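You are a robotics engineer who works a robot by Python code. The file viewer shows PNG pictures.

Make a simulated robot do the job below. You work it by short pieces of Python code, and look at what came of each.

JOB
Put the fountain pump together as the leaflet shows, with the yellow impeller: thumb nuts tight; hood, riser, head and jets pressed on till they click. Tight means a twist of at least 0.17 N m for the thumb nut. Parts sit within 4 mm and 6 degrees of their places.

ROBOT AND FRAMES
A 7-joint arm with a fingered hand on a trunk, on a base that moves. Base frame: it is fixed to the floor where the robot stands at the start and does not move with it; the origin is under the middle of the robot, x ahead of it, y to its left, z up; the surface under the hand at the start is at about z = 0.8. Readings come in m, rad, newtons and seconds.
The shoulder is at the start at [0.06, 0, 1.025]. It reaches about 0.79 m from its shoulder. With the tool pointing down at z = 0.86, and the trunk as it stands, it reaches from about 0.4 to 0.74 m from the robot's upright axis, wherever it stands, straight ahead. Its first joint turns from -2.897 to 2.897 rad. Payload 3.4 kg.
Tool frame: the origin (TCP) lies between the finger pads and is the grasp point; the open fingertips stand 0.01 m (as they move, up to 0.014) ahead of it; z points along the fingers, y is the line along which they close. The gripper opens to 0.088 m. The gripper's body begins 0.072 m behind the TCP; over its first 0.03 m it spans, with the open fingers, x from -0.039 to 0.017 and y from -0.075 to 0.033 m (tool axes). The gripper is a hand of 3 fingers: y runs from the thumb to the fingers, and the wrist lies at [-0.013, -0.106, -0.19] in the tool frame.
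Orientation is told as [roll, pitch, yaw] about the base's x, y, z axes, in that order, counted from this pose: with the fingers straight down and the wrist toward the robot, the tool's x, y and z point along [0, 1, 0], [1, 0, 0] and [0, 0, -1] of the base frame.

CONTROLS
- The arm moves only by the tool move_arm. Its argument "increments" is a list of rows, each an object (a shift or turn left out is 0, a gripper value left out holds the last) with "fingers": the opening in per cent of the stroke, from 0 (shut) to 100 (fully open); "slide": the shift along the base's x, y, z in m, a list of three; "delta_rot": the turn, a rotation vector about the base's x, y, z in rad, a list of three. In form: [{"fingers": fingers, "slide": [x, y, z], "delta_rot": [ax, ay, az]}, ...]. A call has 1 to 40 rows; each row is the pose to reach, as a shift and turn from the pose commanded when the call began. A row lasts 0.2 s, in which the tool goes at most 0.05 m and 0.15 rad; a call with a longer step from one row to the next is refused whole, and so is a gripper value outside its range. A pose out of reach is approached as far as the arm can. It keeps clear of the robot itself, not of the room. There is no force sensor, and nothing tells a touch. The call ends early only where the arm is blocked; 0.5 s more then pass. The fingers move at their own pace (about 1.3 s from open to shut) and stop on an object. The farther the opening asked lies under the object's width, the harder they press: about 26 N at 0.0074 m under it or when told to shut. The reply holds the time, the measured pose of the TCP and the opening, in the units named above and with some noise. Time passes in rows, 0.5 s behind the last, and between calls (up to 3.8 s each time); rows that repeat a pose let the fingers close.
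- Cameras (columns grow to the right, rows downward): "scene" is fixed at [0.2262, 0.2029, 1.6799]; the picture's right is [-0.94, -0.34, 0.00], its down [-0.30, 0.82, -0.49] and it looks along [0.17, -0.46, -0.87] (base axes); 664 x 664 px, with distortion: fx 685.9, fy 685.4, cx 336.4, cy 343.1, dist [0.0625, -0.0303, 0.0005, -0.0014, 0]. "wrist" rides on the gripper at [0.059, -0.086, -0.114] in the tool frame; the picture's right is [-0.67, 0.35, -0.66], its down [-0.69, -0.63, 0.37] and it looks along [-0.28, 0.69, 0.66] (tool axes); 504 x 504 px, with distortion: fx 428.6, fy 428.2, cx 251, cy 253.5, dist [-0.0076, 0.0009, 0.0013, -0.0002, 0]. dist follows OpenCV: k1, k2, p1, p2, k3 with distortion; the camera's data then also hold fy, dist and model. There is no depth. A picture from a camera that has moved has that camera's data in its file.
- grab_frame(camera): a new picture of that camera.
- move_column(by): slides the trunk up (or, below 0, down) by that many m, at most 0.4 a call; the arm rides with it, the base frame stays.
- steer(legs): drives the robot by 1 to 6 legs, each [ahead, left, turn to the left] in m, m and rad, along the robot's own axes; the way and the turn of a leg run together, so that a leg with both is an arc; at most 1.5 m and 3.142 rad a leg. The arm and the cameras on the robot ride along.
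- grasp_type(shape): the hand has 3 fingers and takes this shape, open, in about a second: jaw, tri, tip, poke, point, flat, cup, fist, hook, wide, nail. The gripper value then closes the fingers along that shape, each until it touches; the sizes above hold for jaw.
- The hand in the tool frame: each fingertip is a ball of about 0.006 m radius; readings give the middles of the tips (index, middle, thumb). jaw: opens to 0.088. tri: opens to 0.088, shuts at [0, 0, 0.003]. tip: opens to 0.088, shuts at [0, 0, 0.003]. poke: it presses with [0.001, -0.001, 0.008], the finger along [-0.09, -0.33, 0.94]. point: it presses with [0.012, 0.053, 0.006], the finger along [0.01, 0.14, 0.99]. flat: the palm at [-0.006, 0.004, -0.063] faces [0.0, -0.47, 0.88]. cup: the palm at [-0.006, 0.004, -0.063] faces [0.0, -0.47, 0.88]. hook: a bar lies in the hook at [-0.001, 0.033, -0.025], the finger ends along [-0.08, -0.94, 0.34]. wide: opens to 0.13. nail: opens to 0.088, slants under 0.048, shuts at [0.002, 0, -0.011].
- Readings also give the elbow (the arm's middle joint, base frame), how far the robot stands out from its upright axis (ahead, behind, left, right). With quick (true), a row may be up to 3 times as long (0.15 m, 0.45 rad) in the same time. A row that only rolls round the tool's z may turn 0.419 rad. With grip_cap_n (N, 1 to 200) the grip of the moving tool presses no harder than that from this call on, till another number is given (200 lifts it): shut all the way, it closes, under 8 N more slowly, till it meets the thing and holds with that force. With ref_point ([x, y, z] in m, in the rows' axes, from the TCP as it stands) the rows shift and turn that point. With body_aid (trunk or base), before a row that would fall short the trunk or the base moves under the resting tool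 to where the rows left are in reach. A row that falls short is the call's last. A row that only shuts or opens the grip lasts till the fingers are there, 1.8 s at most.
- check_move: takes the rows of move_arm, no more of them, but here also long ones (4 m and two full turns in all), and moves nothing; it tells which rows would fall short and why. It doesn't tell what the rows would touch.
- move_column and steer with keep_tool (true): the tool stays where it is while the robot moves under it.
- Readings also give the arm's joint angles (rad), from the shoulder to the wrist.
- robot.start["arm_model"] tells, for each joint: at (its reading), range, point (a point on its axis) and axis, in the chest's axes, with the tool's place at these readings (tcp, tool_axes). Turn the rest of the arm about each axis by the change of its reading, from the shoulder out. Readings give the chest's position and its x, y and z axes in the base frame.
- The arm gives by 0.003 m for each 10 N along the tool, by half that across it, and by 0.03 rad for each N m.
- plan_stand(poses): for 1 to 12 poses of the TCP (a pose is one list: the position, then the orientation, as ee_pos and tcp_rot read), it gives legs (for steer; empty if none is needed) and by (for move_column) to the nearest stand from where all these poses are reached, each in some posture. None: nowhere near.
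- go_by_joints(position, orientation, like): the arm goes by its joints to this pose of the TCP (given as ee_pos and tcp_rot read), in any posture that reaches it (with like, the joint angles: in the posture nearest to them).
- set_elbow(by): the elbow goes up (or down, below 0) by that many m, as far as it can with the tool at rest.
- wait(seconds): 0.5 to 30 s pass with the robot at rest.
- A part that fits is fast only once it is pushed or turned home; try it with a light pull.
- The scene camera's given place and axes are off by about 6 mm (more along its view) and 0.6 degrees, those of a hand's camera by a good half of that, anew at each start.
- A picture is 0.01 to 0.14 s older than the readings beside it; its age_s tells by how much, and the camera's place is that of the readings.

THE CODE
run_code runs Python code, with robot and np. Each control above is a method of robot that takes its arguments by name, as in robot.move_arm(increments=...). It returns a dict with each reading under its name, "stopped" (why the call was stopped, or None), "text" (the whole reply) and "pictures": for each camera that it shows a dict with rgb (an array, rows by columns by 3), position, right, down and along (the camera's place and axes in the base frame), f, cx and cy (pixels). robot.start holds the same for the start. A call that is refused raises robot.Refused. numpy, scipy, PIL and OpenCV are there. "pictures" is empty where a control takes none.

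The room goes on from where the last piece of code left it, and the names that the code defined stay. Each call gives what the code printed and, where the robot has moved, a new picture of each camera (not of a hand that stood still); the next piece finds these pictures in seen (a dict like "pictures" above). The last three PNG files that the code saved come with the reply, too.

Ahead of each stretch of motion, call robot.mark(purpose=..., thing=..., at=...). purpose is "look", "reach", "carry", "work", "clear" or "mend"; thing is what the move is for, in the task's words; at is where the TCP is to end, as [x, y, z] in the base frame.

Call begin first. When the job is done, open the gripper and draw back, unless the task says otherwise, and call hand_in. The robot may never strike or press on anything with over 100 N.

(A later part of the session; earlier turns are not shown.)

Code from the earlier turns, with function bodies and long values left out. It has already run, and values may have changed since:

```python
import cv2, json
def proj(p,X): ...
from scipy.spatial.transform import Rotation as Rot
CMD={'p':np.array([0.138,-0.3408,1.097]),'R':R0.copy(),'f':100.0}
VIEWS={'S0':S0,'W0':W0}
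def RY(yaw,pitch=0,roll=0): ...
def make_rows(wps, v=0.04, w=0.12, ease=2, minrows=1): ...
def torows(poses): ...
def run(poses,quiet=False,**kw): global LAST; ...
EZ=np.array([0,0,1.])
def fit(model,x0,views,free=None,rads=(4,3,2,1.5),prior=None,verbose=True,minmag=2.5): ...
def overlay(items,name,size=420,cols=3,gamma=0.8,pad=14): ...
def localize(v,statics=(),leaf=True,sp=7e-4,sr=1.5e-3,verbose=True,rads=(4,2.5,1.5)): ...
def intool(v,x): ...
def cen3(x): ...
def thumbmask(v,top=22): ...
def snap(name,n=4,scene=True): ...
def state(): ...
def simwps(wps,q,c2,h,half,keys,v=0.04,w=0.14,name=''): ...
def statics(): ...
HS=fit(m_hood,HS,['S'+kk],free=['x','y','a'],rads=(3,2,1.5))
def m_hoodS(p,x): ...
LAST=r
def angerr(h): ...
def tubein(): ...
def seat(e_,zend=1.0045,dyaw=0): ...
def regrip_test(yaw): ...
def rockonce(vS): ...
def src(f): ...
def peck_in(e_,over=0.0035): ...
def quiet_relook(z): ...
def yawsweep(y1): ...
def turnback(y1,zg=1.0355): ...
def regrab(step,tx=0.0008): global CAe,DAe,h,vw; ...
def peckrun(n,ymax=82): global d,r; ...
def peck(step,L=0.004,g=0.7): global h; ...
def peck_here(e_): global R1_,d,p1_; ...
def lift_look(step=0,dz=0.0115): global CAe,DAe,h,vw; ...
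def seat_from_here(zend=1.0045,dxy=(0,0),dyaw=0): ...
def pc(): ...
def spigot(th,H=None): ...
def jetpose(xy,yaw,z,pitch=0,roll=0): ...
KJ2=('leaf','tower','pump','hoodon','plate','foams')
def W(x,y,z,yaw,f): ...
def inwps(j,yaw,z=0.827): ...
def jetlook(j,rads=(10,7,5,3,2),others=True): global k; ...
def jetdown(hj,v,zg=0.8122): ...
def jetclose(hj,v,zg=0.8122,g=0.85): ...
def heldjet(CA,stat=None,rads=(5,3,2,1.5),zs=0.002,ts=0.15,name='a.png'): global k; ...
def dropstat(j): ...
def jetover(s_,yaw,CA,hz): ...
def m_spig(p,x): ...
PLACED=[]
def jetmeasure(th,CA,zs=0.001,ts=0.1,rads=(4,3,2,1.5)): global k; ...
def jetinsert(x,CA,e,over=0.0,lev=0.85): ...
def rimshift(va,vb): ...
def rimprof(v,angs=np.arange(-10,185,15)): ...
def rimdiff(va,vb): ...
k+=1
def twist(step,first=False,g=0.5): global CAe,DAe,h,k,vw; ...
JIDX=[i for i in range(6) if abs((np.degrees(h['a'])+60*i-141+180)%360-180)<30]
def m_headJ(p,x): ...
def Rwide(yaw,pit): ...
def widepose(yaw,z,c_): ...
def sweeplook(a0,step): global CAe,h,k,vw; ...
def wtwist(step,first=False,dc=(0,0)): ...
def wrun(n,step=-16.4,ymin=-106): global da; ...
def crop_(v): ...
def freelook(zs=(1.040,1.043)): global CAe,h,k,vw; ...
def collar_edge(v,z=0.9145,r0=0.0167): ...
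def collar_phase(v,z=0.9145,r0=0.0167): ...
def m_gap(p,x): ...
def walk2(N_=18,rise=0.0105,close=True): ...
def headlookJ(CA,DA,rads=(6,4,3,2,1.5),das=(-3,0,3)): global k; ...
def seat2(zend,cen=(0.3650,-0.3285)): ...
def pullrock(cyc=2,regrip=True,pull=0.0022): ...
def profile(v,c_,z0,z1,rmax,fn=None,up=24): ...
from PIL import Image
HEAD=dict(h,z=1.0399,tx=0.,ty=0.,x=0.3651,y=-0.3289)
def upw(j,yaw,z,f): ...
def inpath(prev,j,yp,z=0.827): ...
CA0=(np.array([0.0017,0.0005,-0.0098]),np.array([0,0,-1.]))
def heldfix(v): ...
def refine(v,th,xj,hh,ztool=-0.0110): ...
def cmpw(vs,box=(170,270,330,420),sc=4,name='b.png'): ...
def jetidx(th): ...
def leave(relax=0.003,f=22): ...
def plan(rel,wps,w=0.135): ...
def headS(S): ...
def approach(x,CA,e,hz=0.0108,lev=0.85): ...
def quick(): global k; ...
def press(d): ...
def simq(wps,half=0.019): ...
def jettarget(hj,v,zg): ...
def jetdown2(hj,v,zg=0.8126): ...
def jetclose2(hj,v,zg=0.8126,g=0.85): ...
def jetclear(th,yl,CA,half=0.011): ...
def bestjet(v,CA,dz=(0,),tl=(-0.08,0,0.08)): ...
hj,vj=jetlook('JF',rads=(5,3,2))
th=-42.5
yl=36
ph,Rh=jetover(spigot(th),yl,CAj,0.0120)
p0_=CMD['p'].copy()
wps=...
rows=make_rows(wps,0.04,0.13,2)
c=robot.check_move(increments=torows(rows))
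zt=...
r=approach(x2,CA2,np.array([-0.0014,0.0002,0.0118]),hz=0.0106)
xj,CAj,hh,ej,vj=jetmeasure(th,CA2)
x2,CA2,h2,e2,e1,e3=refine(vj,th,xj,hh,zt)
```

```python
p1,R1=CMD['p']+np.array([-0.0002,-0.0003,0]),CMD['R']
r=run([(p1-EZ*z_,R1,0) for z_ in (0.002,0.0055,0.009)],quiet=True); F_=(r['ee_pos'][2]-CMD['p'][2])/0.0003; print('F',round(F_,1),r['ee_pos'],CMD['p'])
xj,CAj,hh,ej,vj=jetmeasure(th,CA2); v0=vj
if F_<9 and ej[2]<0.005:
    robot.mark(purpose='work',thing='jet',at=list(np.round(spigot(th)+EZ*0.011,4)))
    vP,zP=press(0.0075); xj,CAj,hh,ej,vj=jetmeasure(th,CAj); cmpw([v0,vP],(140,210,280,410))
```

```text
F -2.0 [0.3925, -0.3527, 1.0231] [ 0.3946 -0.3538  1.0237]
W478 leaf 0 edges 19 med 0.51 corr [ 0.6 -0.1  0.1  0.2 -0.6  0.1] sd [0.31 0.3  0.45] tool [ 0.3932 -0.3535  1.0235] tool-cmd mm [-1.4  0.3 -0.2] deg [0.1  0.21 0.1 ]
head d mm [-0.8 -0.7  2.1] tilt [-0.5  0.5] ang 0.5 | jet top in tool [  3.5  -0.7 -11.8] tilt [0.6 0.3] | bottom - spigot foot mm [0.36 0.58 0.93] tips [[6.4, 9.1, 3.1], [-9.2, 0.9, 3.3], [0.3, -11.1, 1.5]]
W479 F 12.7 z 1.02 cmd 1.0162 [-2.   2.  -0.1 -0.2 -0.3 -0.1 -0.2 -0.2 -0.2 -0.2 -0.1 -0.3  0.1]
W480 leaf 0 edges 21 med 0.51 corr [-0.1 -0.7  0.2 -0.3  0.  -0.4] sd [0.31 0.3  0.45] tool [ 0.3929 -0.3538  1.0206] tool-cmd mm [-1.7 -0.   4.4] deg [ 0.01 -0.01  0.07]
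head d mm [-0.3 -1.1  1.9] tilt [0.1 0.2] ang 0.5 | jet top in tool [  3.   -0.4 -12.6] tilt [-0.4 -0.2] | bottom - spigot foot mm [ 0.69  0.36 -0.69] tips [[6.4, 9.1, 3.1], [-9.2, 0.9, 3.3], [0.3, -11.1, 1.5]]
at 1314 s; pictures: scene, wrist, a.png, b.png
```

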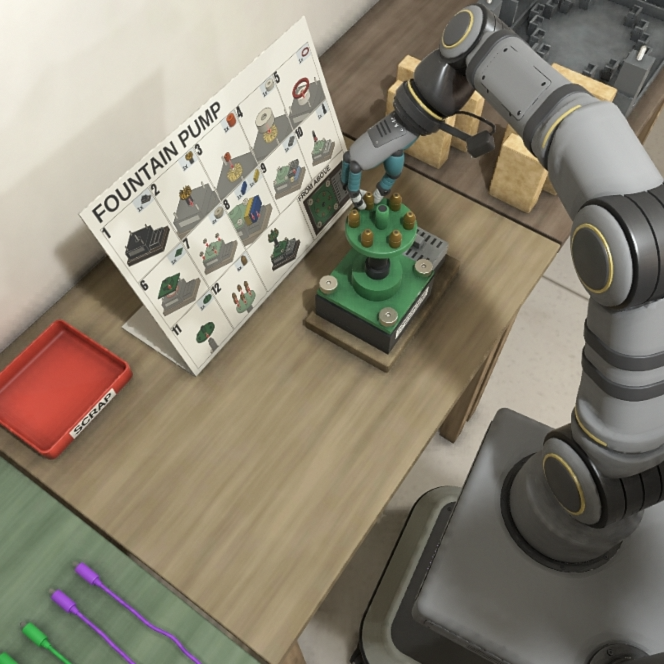

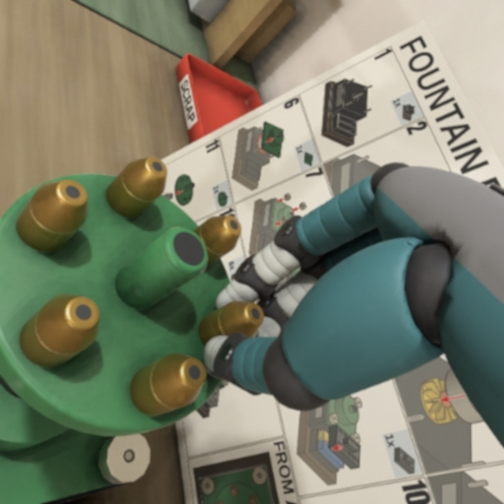

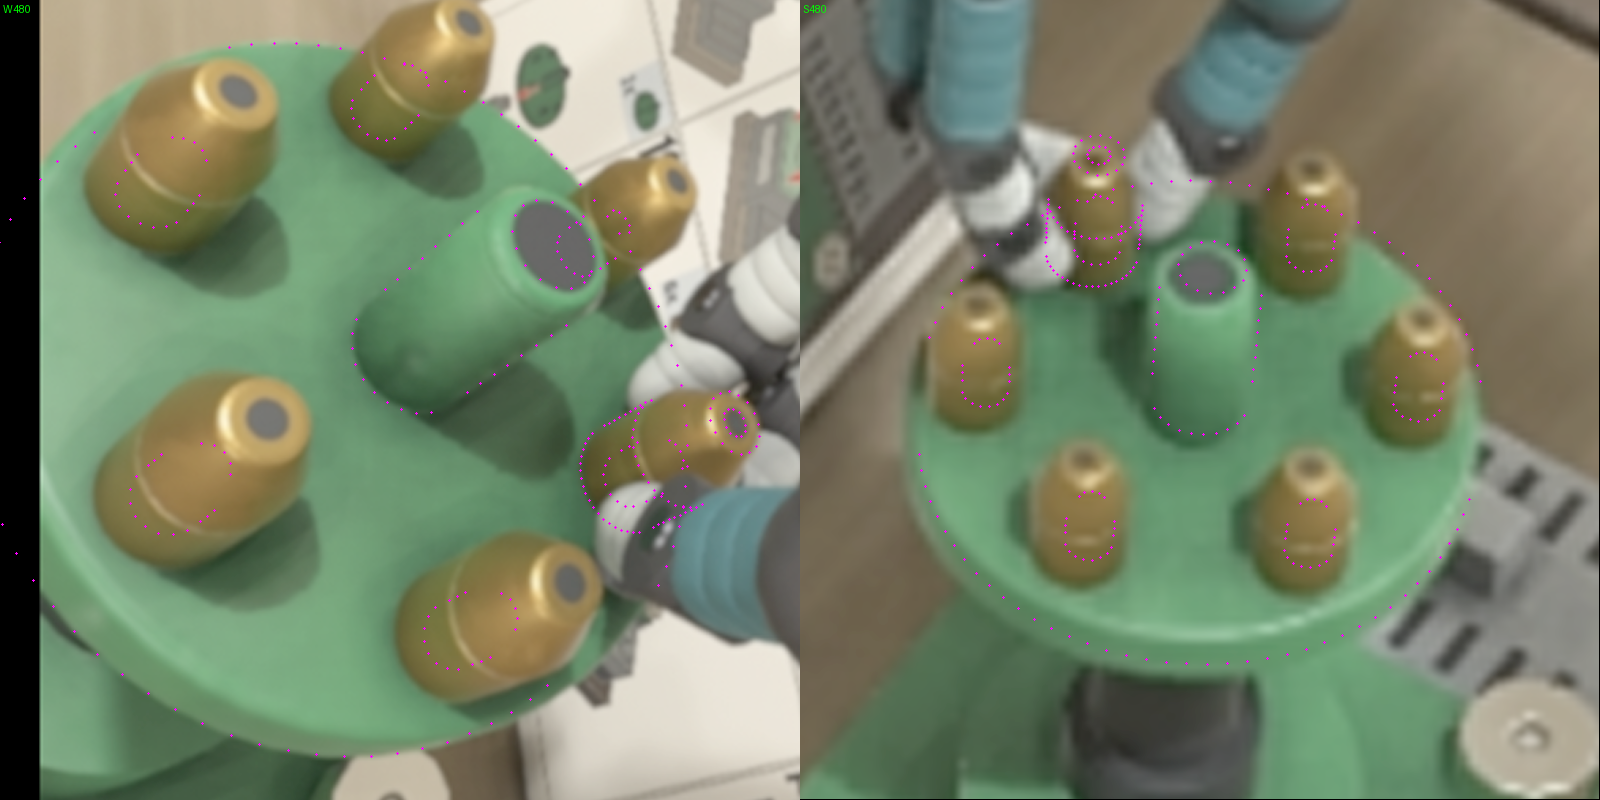

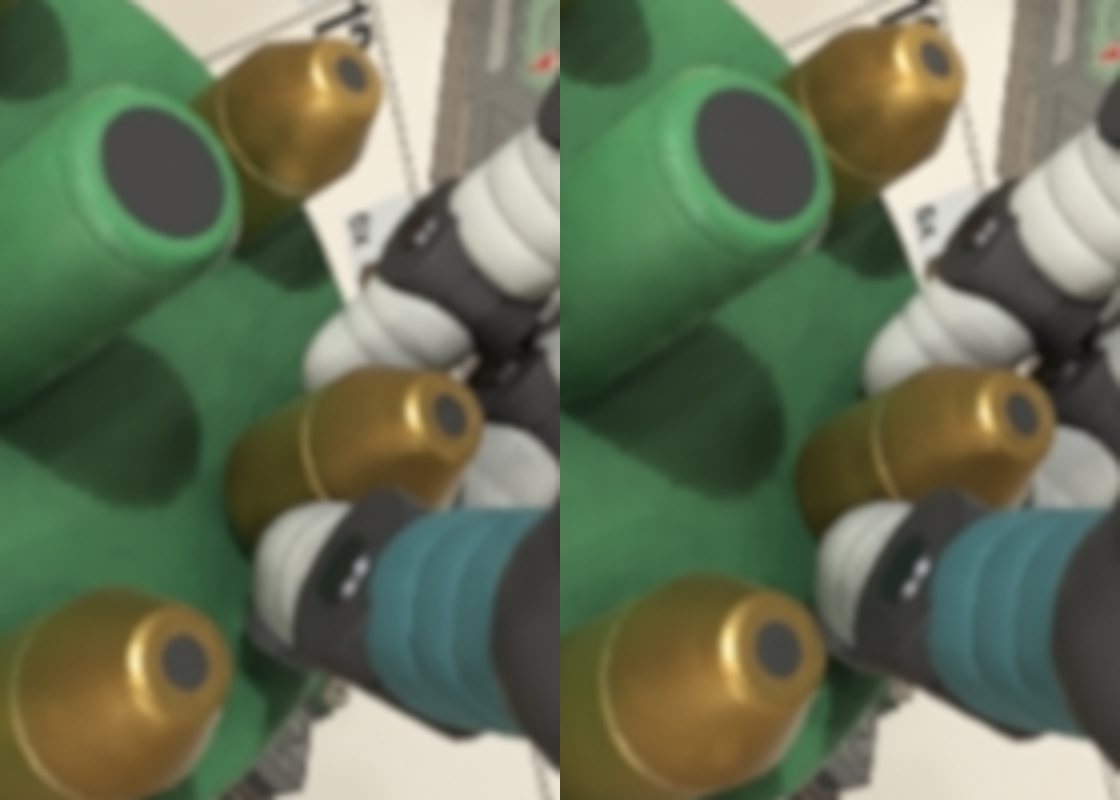

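```python
vQ,zQ=press(-(zP+0.0046-CMD['p'][2])); xj,CAj,hh,ej,vj=jetmeasure(th,CAj); cmpw([v0,vP,vQ],(140,210,280,410))
JIDX.append(jetidx(-42.5)); PLACED.append(spigot(-42.5))
for S in ('S'+vP[1:],'S'+vQ[1:]):
    x_=fit(m_headJ,HEAD,[S],free=['x','y','tx','ty','a'],rads=(3,2,1.5),minmag=1.5,verbose=False); print(S,np.round(cen3(x_),4),np.round(np.degrees([x_['tx'],x_['ty']]),1))
A_=VIEWS['S'+vP[1:]]['rgb'].astype(float); B_=VIEWS['S'+vQ[1:]]['rgb'].astype(float); D_=np.clip(128+4*(B_*A_.mean()/B_.mean()-A_),0,255).astype(np.uint8)
Image.fromarray(D_).crop((290,160,480,380)).resize((950,1100),Image.BICUBIC).save('c.png')
```

```text
W481 F -8.3 z 1.0221 cmd 1.0246 [-2.   2.  -0.1 -0.2 -0.2  0.1  0.2  0.2  0.4 -0.1  0.3 -0.2  0.5]
W482 leaf 0 edges 20 med 0.48 corr [ 0.3 -0.1  0.   0.2 -0.3 -0. ] sd [0.31 0.3  0.45] tool [ 0.3927 -0.3533  1.0229] tool-cmd mm [-1.9  0.5 -1.7] deg [0.06 0.26 0.02]
head d mm [-1.2 -0.2  2.4] tilt [-0.6  1. ] ang 0.5 | jet top in tool [  4.2  -1.8 -12.6] tilt [-2.   0.6] | bottom - spigot foot mm [-0.18  0.16  0.44] tips [[6.4, 9.1, 3.1], [-8.9, 1.6, 1.9], [0.7, -12.1, 2.0]]
S479 [ 0.3659 -0.3287  1.0399] [-0.1  0.4]
S481 [ 0.365  -0.328   1.0399] [-1.   1.1]
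at 1315 s; pictures: scene, wrist, a.png, b.png, c.png
```

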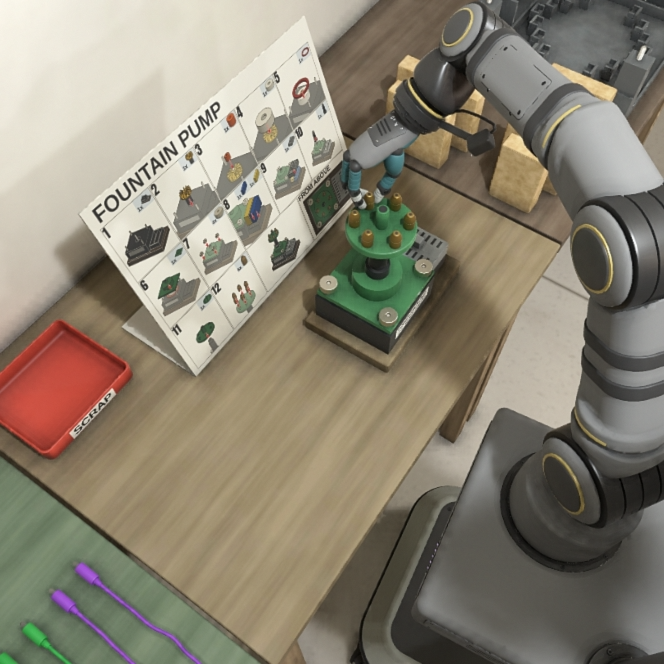

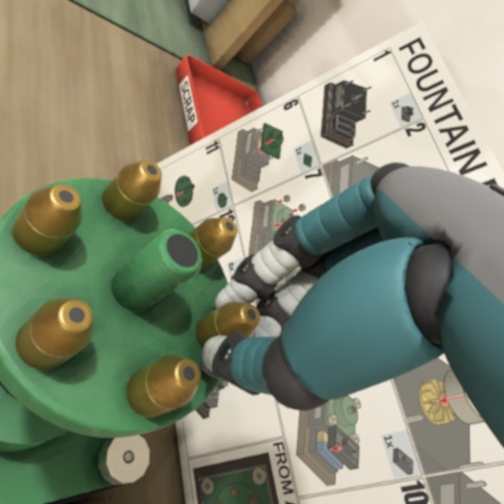

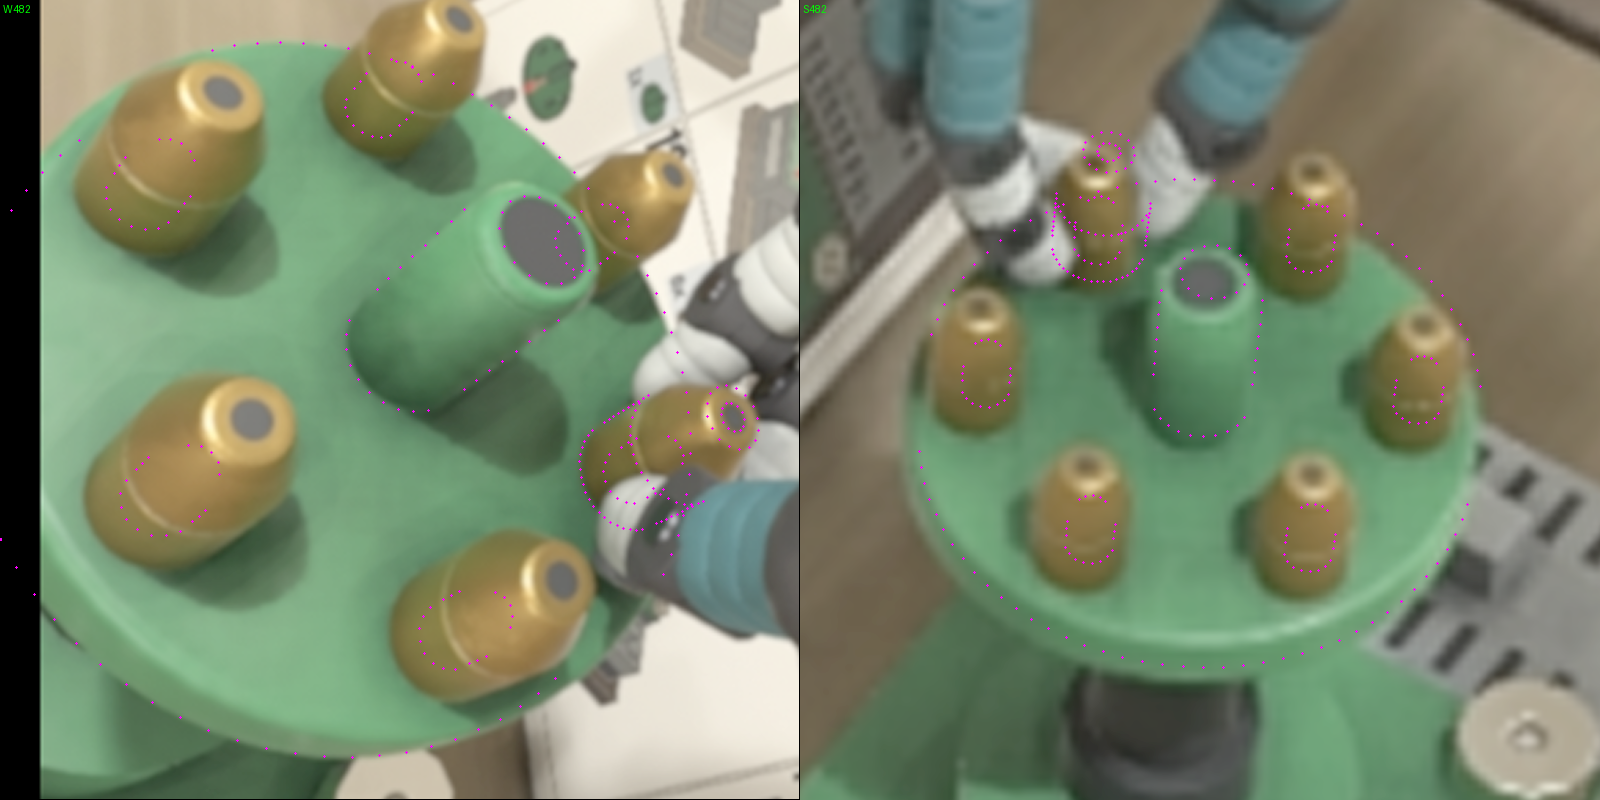

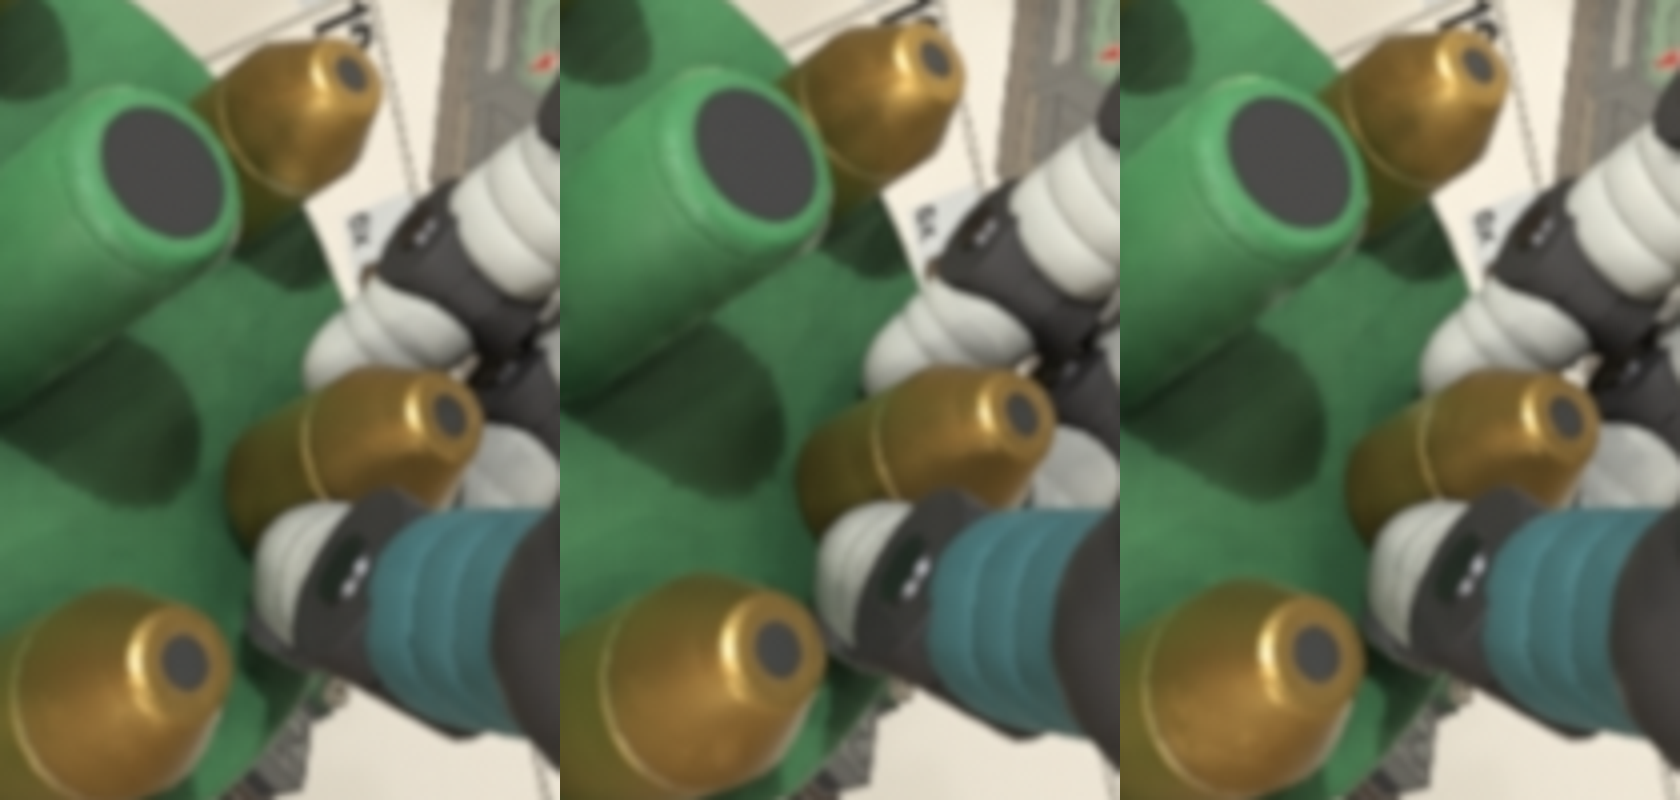

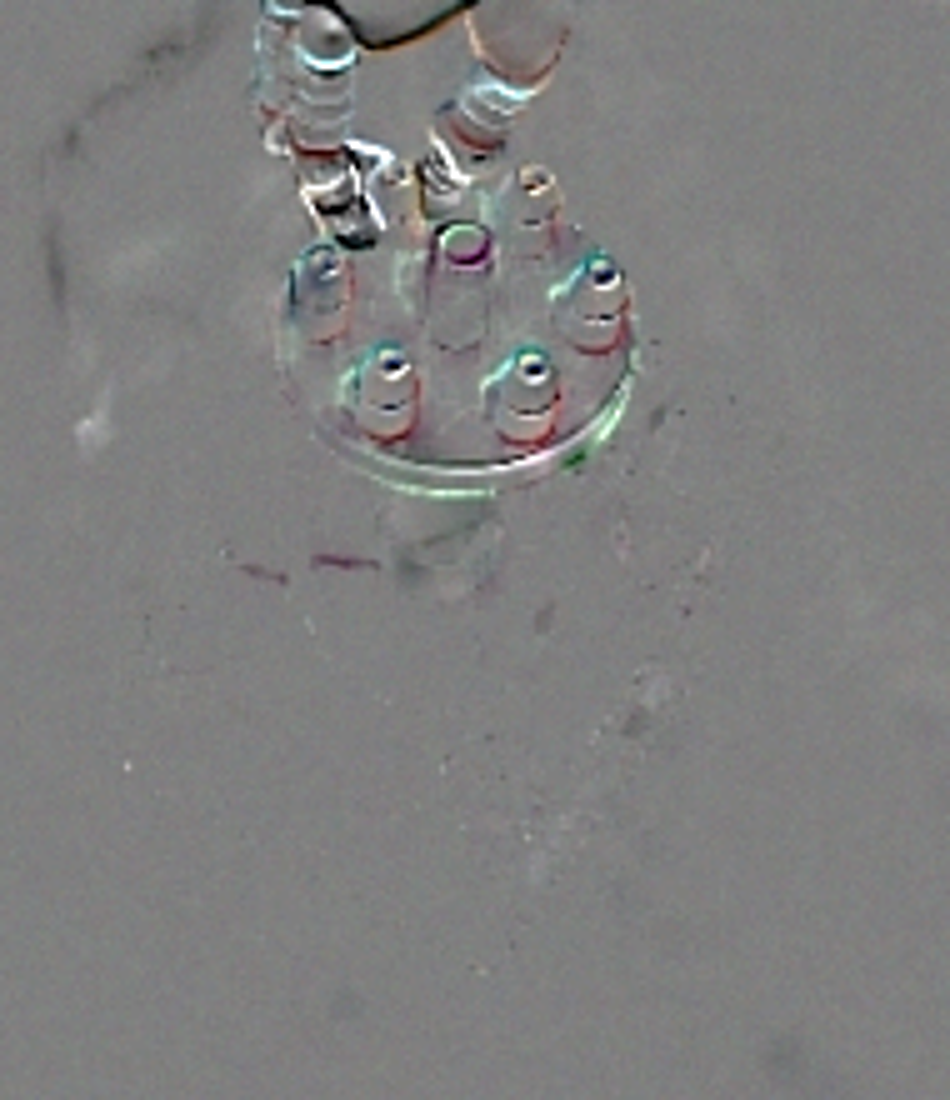

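```python
vP2,zP2=press(0.0080)
rel=leave(relax=-(zP2+0.0006-CMD['p'][2])); rel[-1]=(rel[1][0]+EZ*0.012,rel[1][1],22); p0_=CMD['p']
Rp=RY(36); pc_=np.array([0.3653,-0.3287,1.053])-Rp@np.array([-0.0016,0.0014,0])-np.array([-0.0018,0.0005,0])
rel+= [(np.r_[p0_[:2],1.050],CMD['R'],22)]
rows=[(np.r_[(0.75*p0_+0.25*pc_)[:2],1.060],Rot.from_matrix([CMD['R'],Rp]).mean().as_matrix(),12),(np.r_[(0.25*p0_+0.75*pc_)[:2],1.061],Rp,0),(pc_+EZ*0.004,Rp,0),(pc_,Rp,0)]
robot.mark(purpose='clear',thing='jet',at=list(np.round(rel[-1][0],4))); r=run(rel,quiet=True)
robot.mark(purpose='reach',thing='head',at=[0.365,-0.329,1.049]); r=run(rows,grip_cap_n=25); print(r['fingertips'])
def headboth():
    global k
    kk=str(k); k+=1; snap(kk,n=6); v='W'+kk; thumbmask(v,22); p=VIEWS[v]; M0=p['mask'].copy()
    hull=cv2.convexHull(np.clip(proj(p,np.array([cen3(HEAD)-EZ*hh_+rr*np.array([np.cos(t),np.sin(t),0]) for hh_,rr in ((-0.005,0.01),(0.003,0.044),(0.047,0.048)) for t in np.linspace(0,6.28,20)])),-2000,2000).astype(np.int32)); cv2.fillConvexPoly(p['mask'],hull,1)
    localize(v,statics()+[(m_hoodS,HS)],sp=5e-4,sr=1e-3); p['mask']=M0; vs=[v,'S'+kk]
    x_=fit(m_headJ,HEAD,vs,free=['x','y','z','tx','ty','a'],rads=(6,4,3,2,1.5),prior={'z':(1.040,0.002),'tx':(0,0.05),'ty':(0,0.05)},minmag=1.5,verbose=False)
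    print('F',round((LAST['ee_pos'][2]-CMD['p'][2])/0.0003),'top',np.round(cen3(x_),4),'tilt',np.round(np.degrees([x_['tx'],x_['ty']]),1),'ang',round(angerr(x_),1),'top in tool',np.round(1000*intool(v,x_)[0],1),rimdiff('S430','S'+kk))
    overlay([(v,m_headJ,x_),('S'+kk,m_headJ,x_)],'a.png',size=800,gamma=0.7,pad=30); return x_,v
hF,vF=headboth()
```

```text
W483 F 13.0 z 1.0205 cmd 1.0166 [-2.   2.  -0.2 -0.3 -0.2  0.   0.  -0.1 -0.2 -0.1 -0.1 -0.3  0.2]
t 1318.9 ee [0.3621, -0.3264, 1.0519] rot [ 0.2  0.2 36. ] w 0.0 cmd [ 0.365  -0.3287  1.053 ] stopped None q [0.667, 0.093, -0.108, 1.651, 0.661, 1.405, -1.63]
[[0.0057, 0.0015, 0.0029], [-0.0088, 0.0019, 0.0019], [-0.0012, -0.0033, 0.0022]]
W484 leaf 0 edges 48 med 0.24 corr [ 0.4 -0.   0.5  0.  -0.6  0.2] sd [0.27 0.26 0.29] tool [ 0.363  -0.3276  1.0522] tool-cmd mm [-2.   1.2 -0.8] deg [-0.01  0.29  0.06]
F -4 top [ 0.3663 -0.3295  1.0404] tilt [ 0.4 -0.2] ang 0.8 top in tool [-3.6  1.6 11.8] [ 2.   2.   0.4 -0.2 -0.3 -0.2 -0.3 -0.3 -0.4 -0.2 -0.2 -0.2  0. ]
at 1319 s; pictures: scene, wrist, a.png
```

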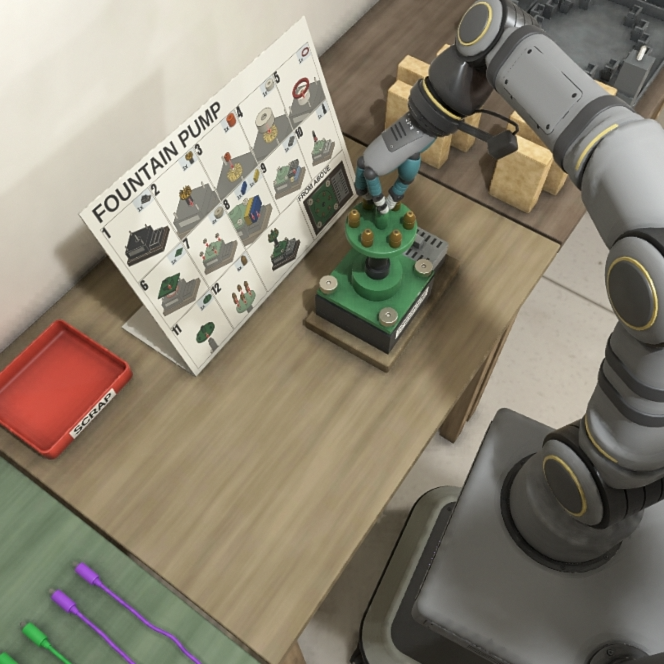

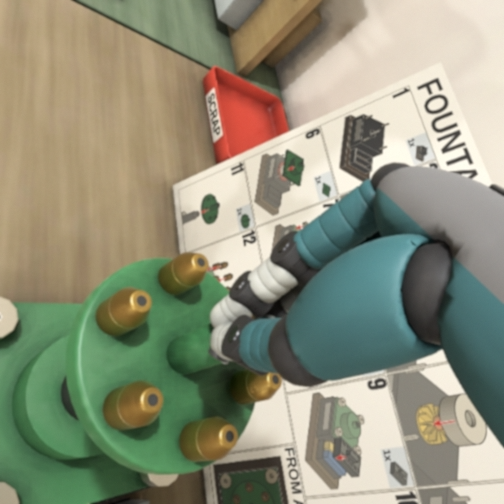

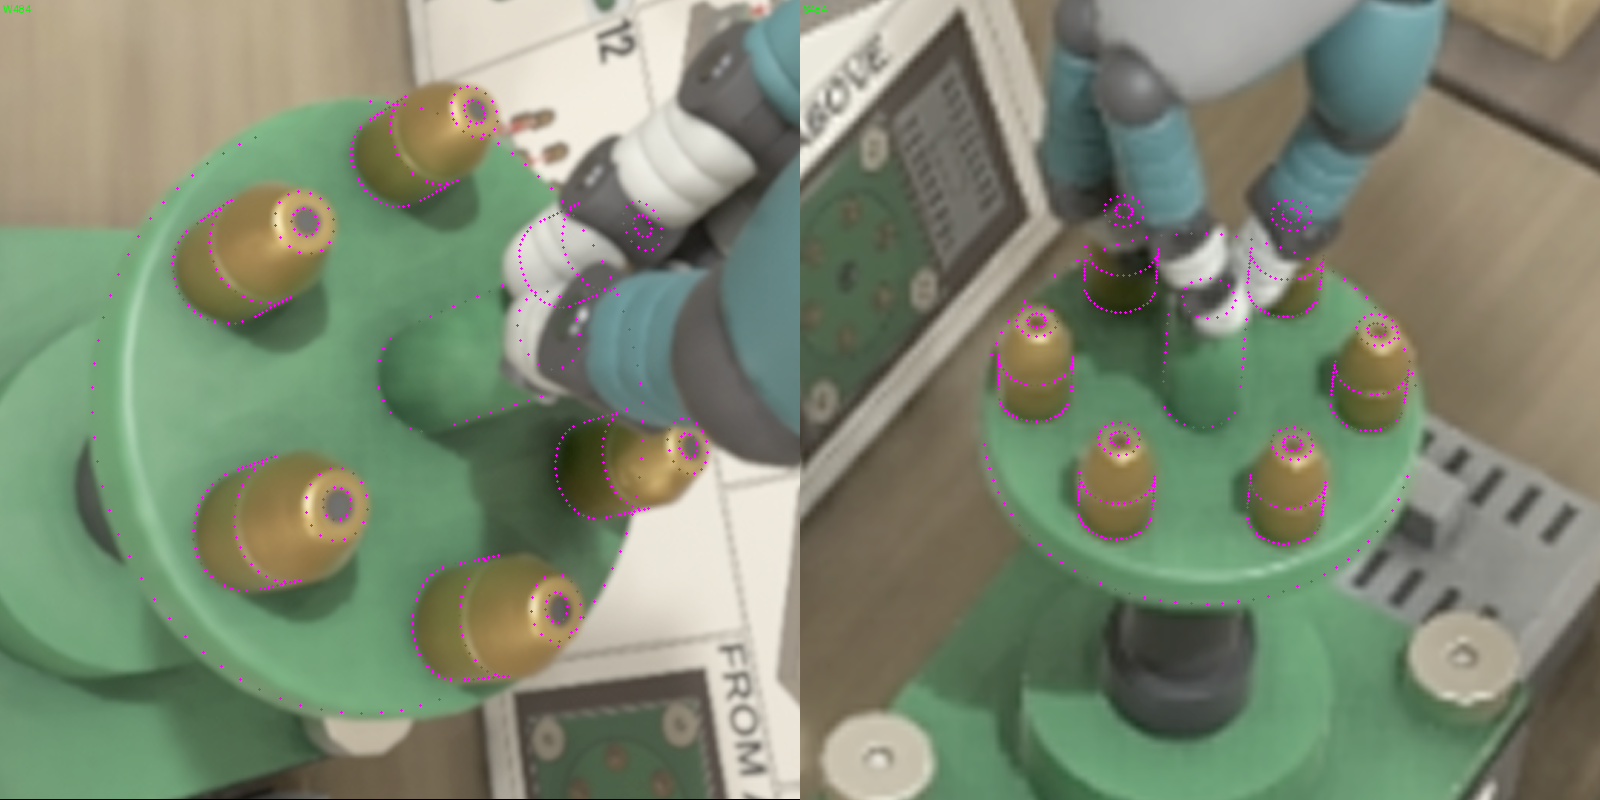

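```python
robot.mark(purpose='work',thing='head',at=[0.365,-0.329,1.048])
Rp=CMD['R']; pc_=CMD['p']+Rp@np.array([-0.0019,0.0013,0])
r=run([(np.r_[pc_[:2],z_],Rp,0) for z_ in (1.0515,1.048,1.044,1.040,1.036)],quiet=True); print(r['stopped'],r['ee_pos'],r['fingertips'])
hF,vF=headboth()
```

```text
None [0.3647, -0.3276, 1.0491] [[0.0053, -0.0025, 0.002], [-0.0079, 0.0002, 0.002], [-0.0014, 0.0004, 0.0012]]
W485 leaf 0 edges 43 med 0.21 corr [ 0.4  0.5  0.2  0.6 -0.5  0.4] sd [0.27 0.26 0.29] tool [ 0.3651 -0.3281  1.0484] tool-cmd mm [-2.1  1.4 12.4] deg [-0.28 -0.31  0.01]
F 44 top [ 0.3655 -0.3288  1.0407] tilt [-0.5  0.5] ang 0.6 top in tool [-0.8 -0.1  7.7] [-2.   2.   0.2 -0.3 -0.1  0.2  0.2  0.2  0.3  0.   0.2 -0.2  0.3]
at 1320 s; pictures: scene, wrist, a.png
```

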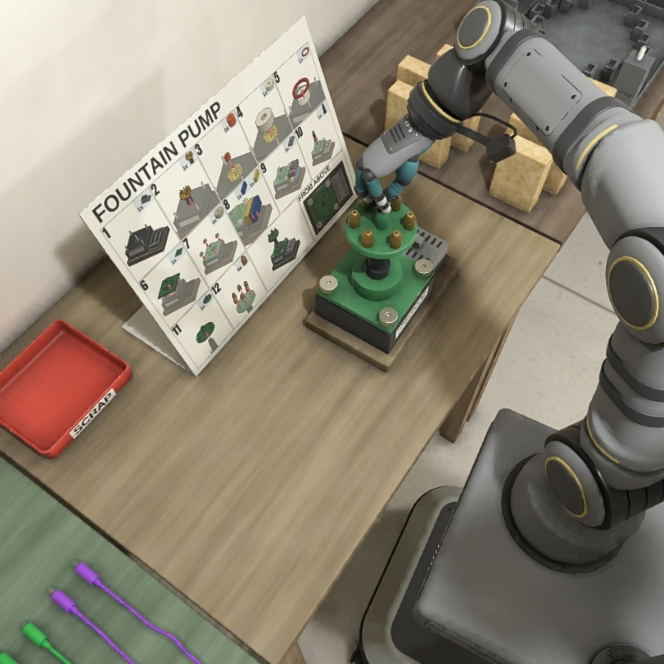

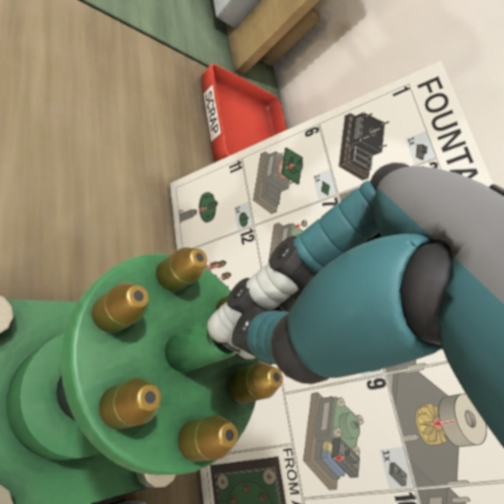

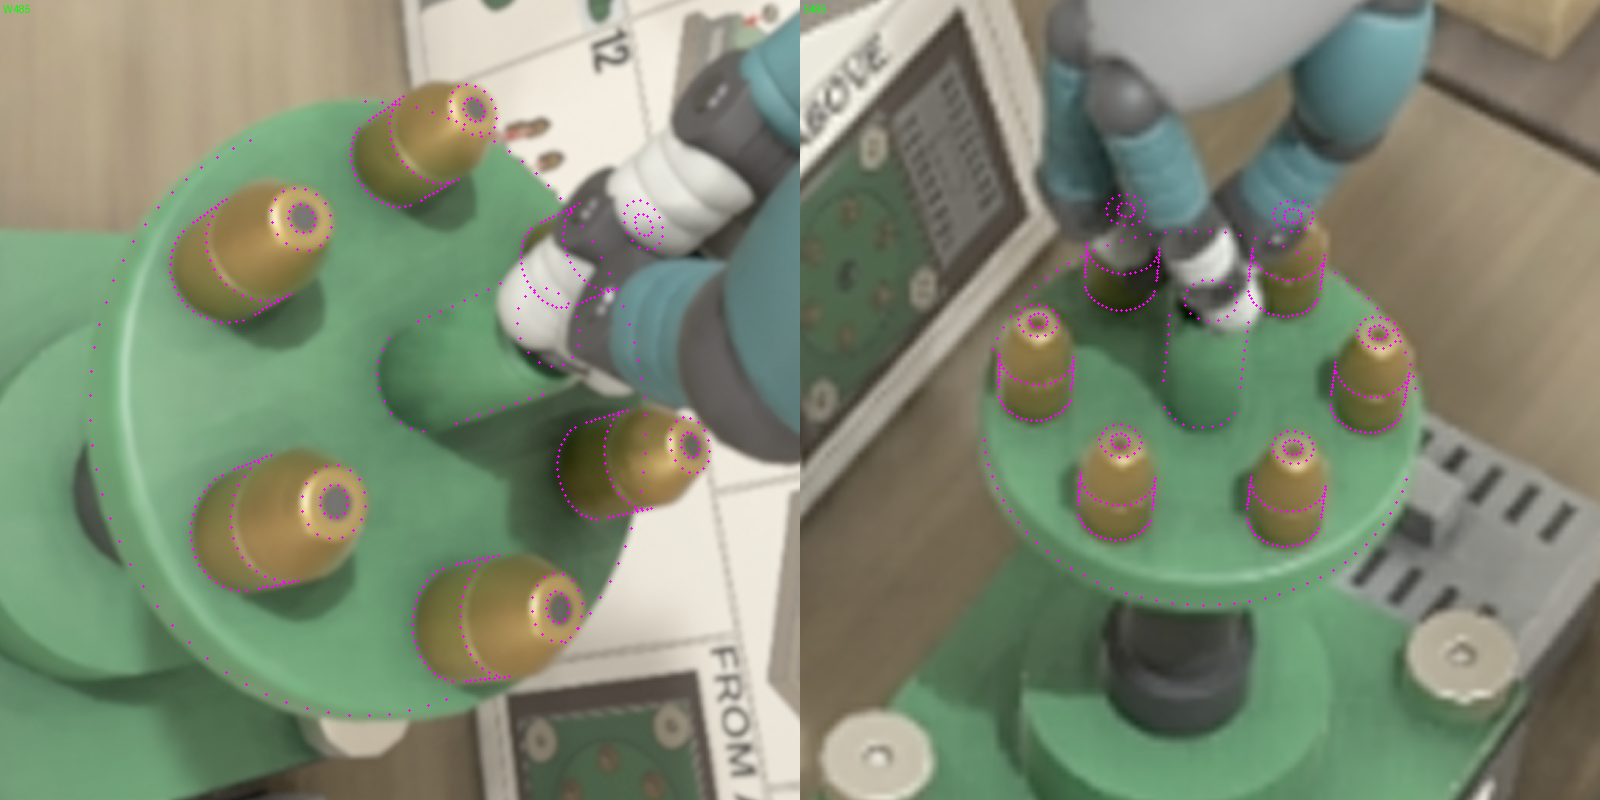

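```python
p0_,Rp=CMD['p'].copy(),CMD['R']; pe=np.array([0.30,-0.37,1.15])
rel=[(np.r_[p0_[:2],1.044],Rp,0),(np.r_[p0_[:2],1.054],Rp,0)]
rows,ok=plan(rel,[(np.r_[p0_[:2],1.085],Rp,35),(pe,RY(30),100)])
rows=rows+[rows[-1]]*2
if ok:
    robot.mark(purpose='clear',thing='head',at=list(pe)); r=run(rel+rows,grip_cap_n=200)
    hF,vF=headboth()
    Image.fromarray(np.clip(VIEWS['S'+vF[1:]]['rgb'],0,255).astype(np.uint8)).crop((270,150,490,400)).resize((1100,1250),Image.LANCZOS).save('b.png')
```

```text
every row is in reach 5
Traceback (most recent call last):
  File "code463", line 10, in plan
    c=robot.check_move(increments=torows(rel+rows)); print(c['text'].split('\n')[0],len(rows)); simwps([rel[-1]]+wps,*state(),0.019,KJ2); return rows,c['text'].startswith('every row')
                                                                                                ~~~~~~^^^^^^^^^^^^^^^^^^^^^^^^^^^^^^^^^^
  File "code229", line 7, in simwps
    q=IK1(ps[0],ps[1],q,c2,h); qs.append(q); o=marg2(q,c2,h,half,keys)
                                               ~~~~~^^^^^^^^^^^^^^^^^^
  File "code228", line 3, in marg2
    B,r,t,Rt,P=body(qq,c2,h,half); c={k_:(OBS[k_](B)-r) for k_ in keys}; n=len(ARMR)
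                                          ~~~~~~~^^^
  File "code225", line 4, in <lambda>
    OBS['pump']=lambda P:np.minimum.reduce([boxd(P,PF(0,0,0.844),np.array([0.062,0.062,0.044]),Rp()),cyld(P,pc(),0.035,0.88,0.914),cyld(P,pc(),0.009,0.9,0.929)]+[cyld(P,STUD[s],0.0128,0.88,0.902) for s in STUD])
                                                                                               ~~^^
TypeError: 'numpy.ndarray' object is not callable
at 1320 s; pictures: scene, wrist
```

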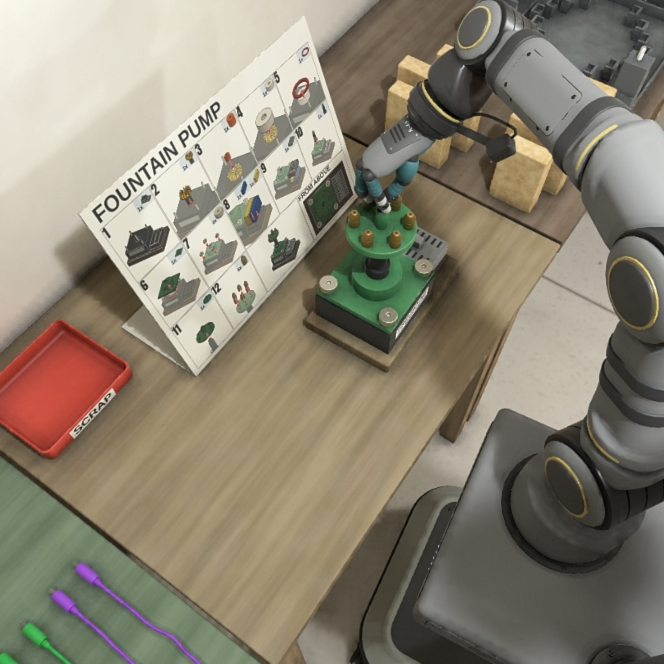

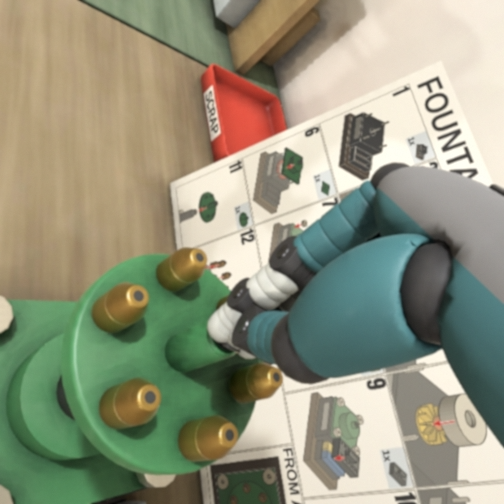

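```python
print(CMD['p']); Rk=CMD['R']; p0_=CMD['p'].copy()
rel=[(np.r_[p0_[:2],1.044],Rk,0),(np.r_[p0_[:2],1.054],Rk,0)]
sv=dict(CMD); CMD['p'],CMD['R'],CMD['f']=rel[-1]; rows=make_rows([(np.r_[p0_[:2],1.085],Rk,35),(pe,RY(30),100)],0.025,0.1,1); CMD.update(sv)
robot.mark(purpose='clear',thing='head',at=list(pe)); r=run(rel+rows,grip_cap_n=200)
kk=str(k); k+=1; snap(kk,n=6); SF='S'+kk
x_=fit(m_headJ,HEAD,[SF],free=['x','y','tx','ty','a'],rads=(3,2,1.5),minmag=1.5,verbose=False); print(np.round(cen3(x_),4),np.round(np.degrees([x_['tx'],x_['ty']]),1),round(angerr(x_),1),rimdiff('S430',SF),'pump centre',pc())
overlay([(SF,m_headJ,x_)],'a.png',size=700,gamma=0.7,pad=30)
Image.fromarray(np.clip(VIEWS[SF]['rgb'],0,255).astype(np.uint8)).crop((270,150,490,400)).resize((1100,1250),Image.LANCZOS).save('b.png')
```

```text
[ 0.3672 -0.3295  1.036 ]
t 1322.6 ee [0.2987, -0.3665, 1.1491] rot [ 0.2  0.  30. ] w 0.0711 cmd [ 0.3  -0.37  1.15] stopped None q [0.778, 0.077, -0.218, 1.356, 0.672, 1.723, -1.531]
[ 0.3656 -0.3284  1.0399] [-0.4  0.6] 0.8 [-2.   2.  -0.7 -0.1  0.   0.   0.   0.   0.1 -0.3  0.1  0.   0. ] pump centre [ 0.366  -0.3298  0.    ]
at 1323 s; pictures: scene, wrist, a.png, b.png
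```

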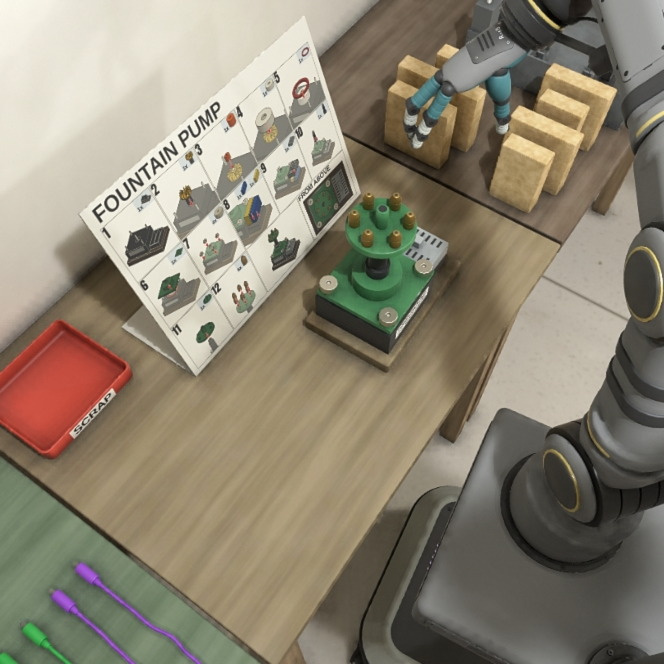

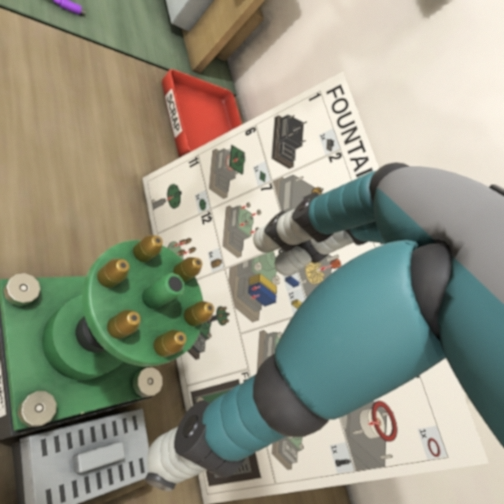

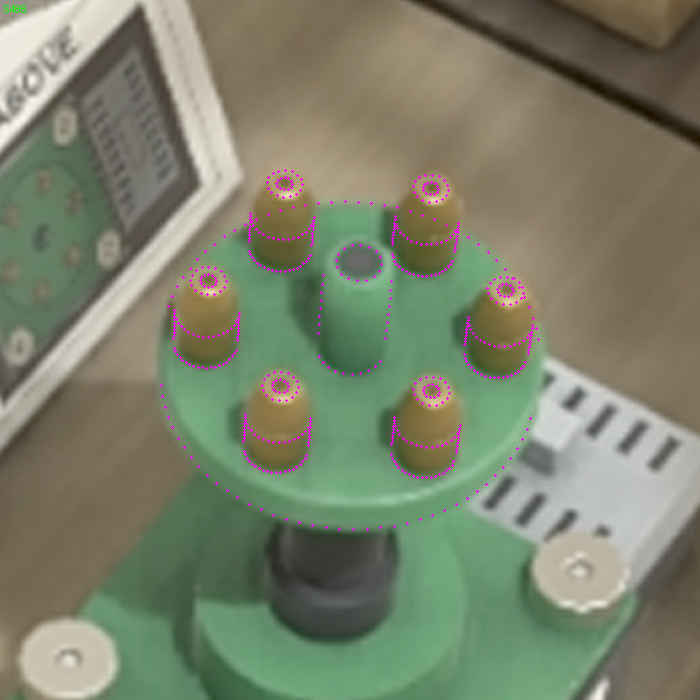

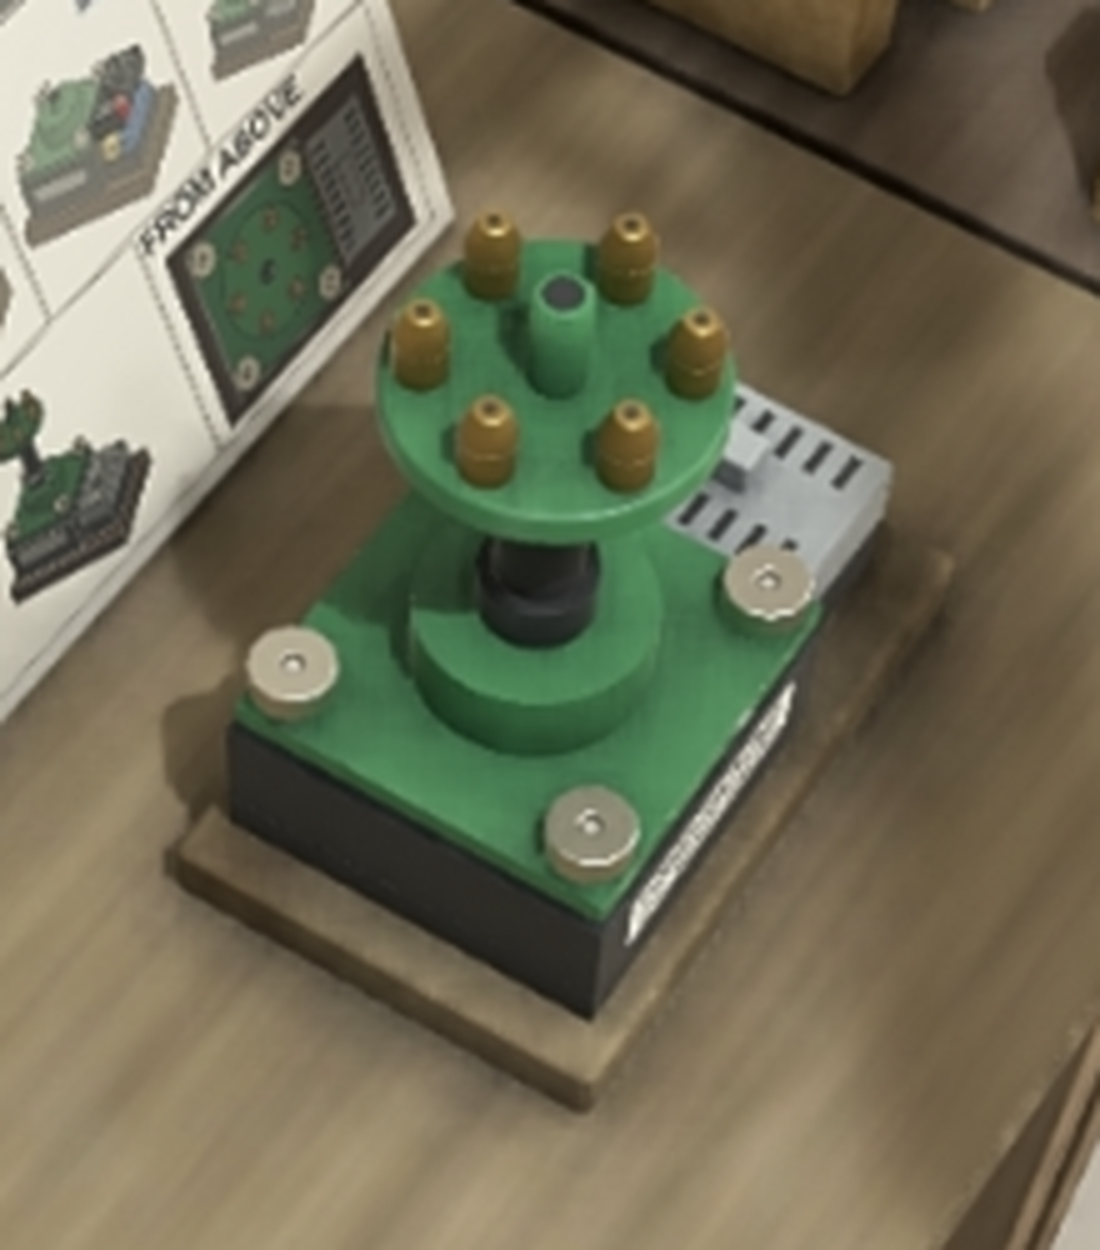

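```python
A_=robot.start['pictures']['scene']['rgb']; B_=np.clip(VIEWS[SF]['rgb'],0,255).astype(np.uint8)
Image.fromarray(np.hstack([A_,B_])).resize((1992,996),Image.LANCZOS).save('a.png')
```

```text
at 1323 s; pictures: a.png
```

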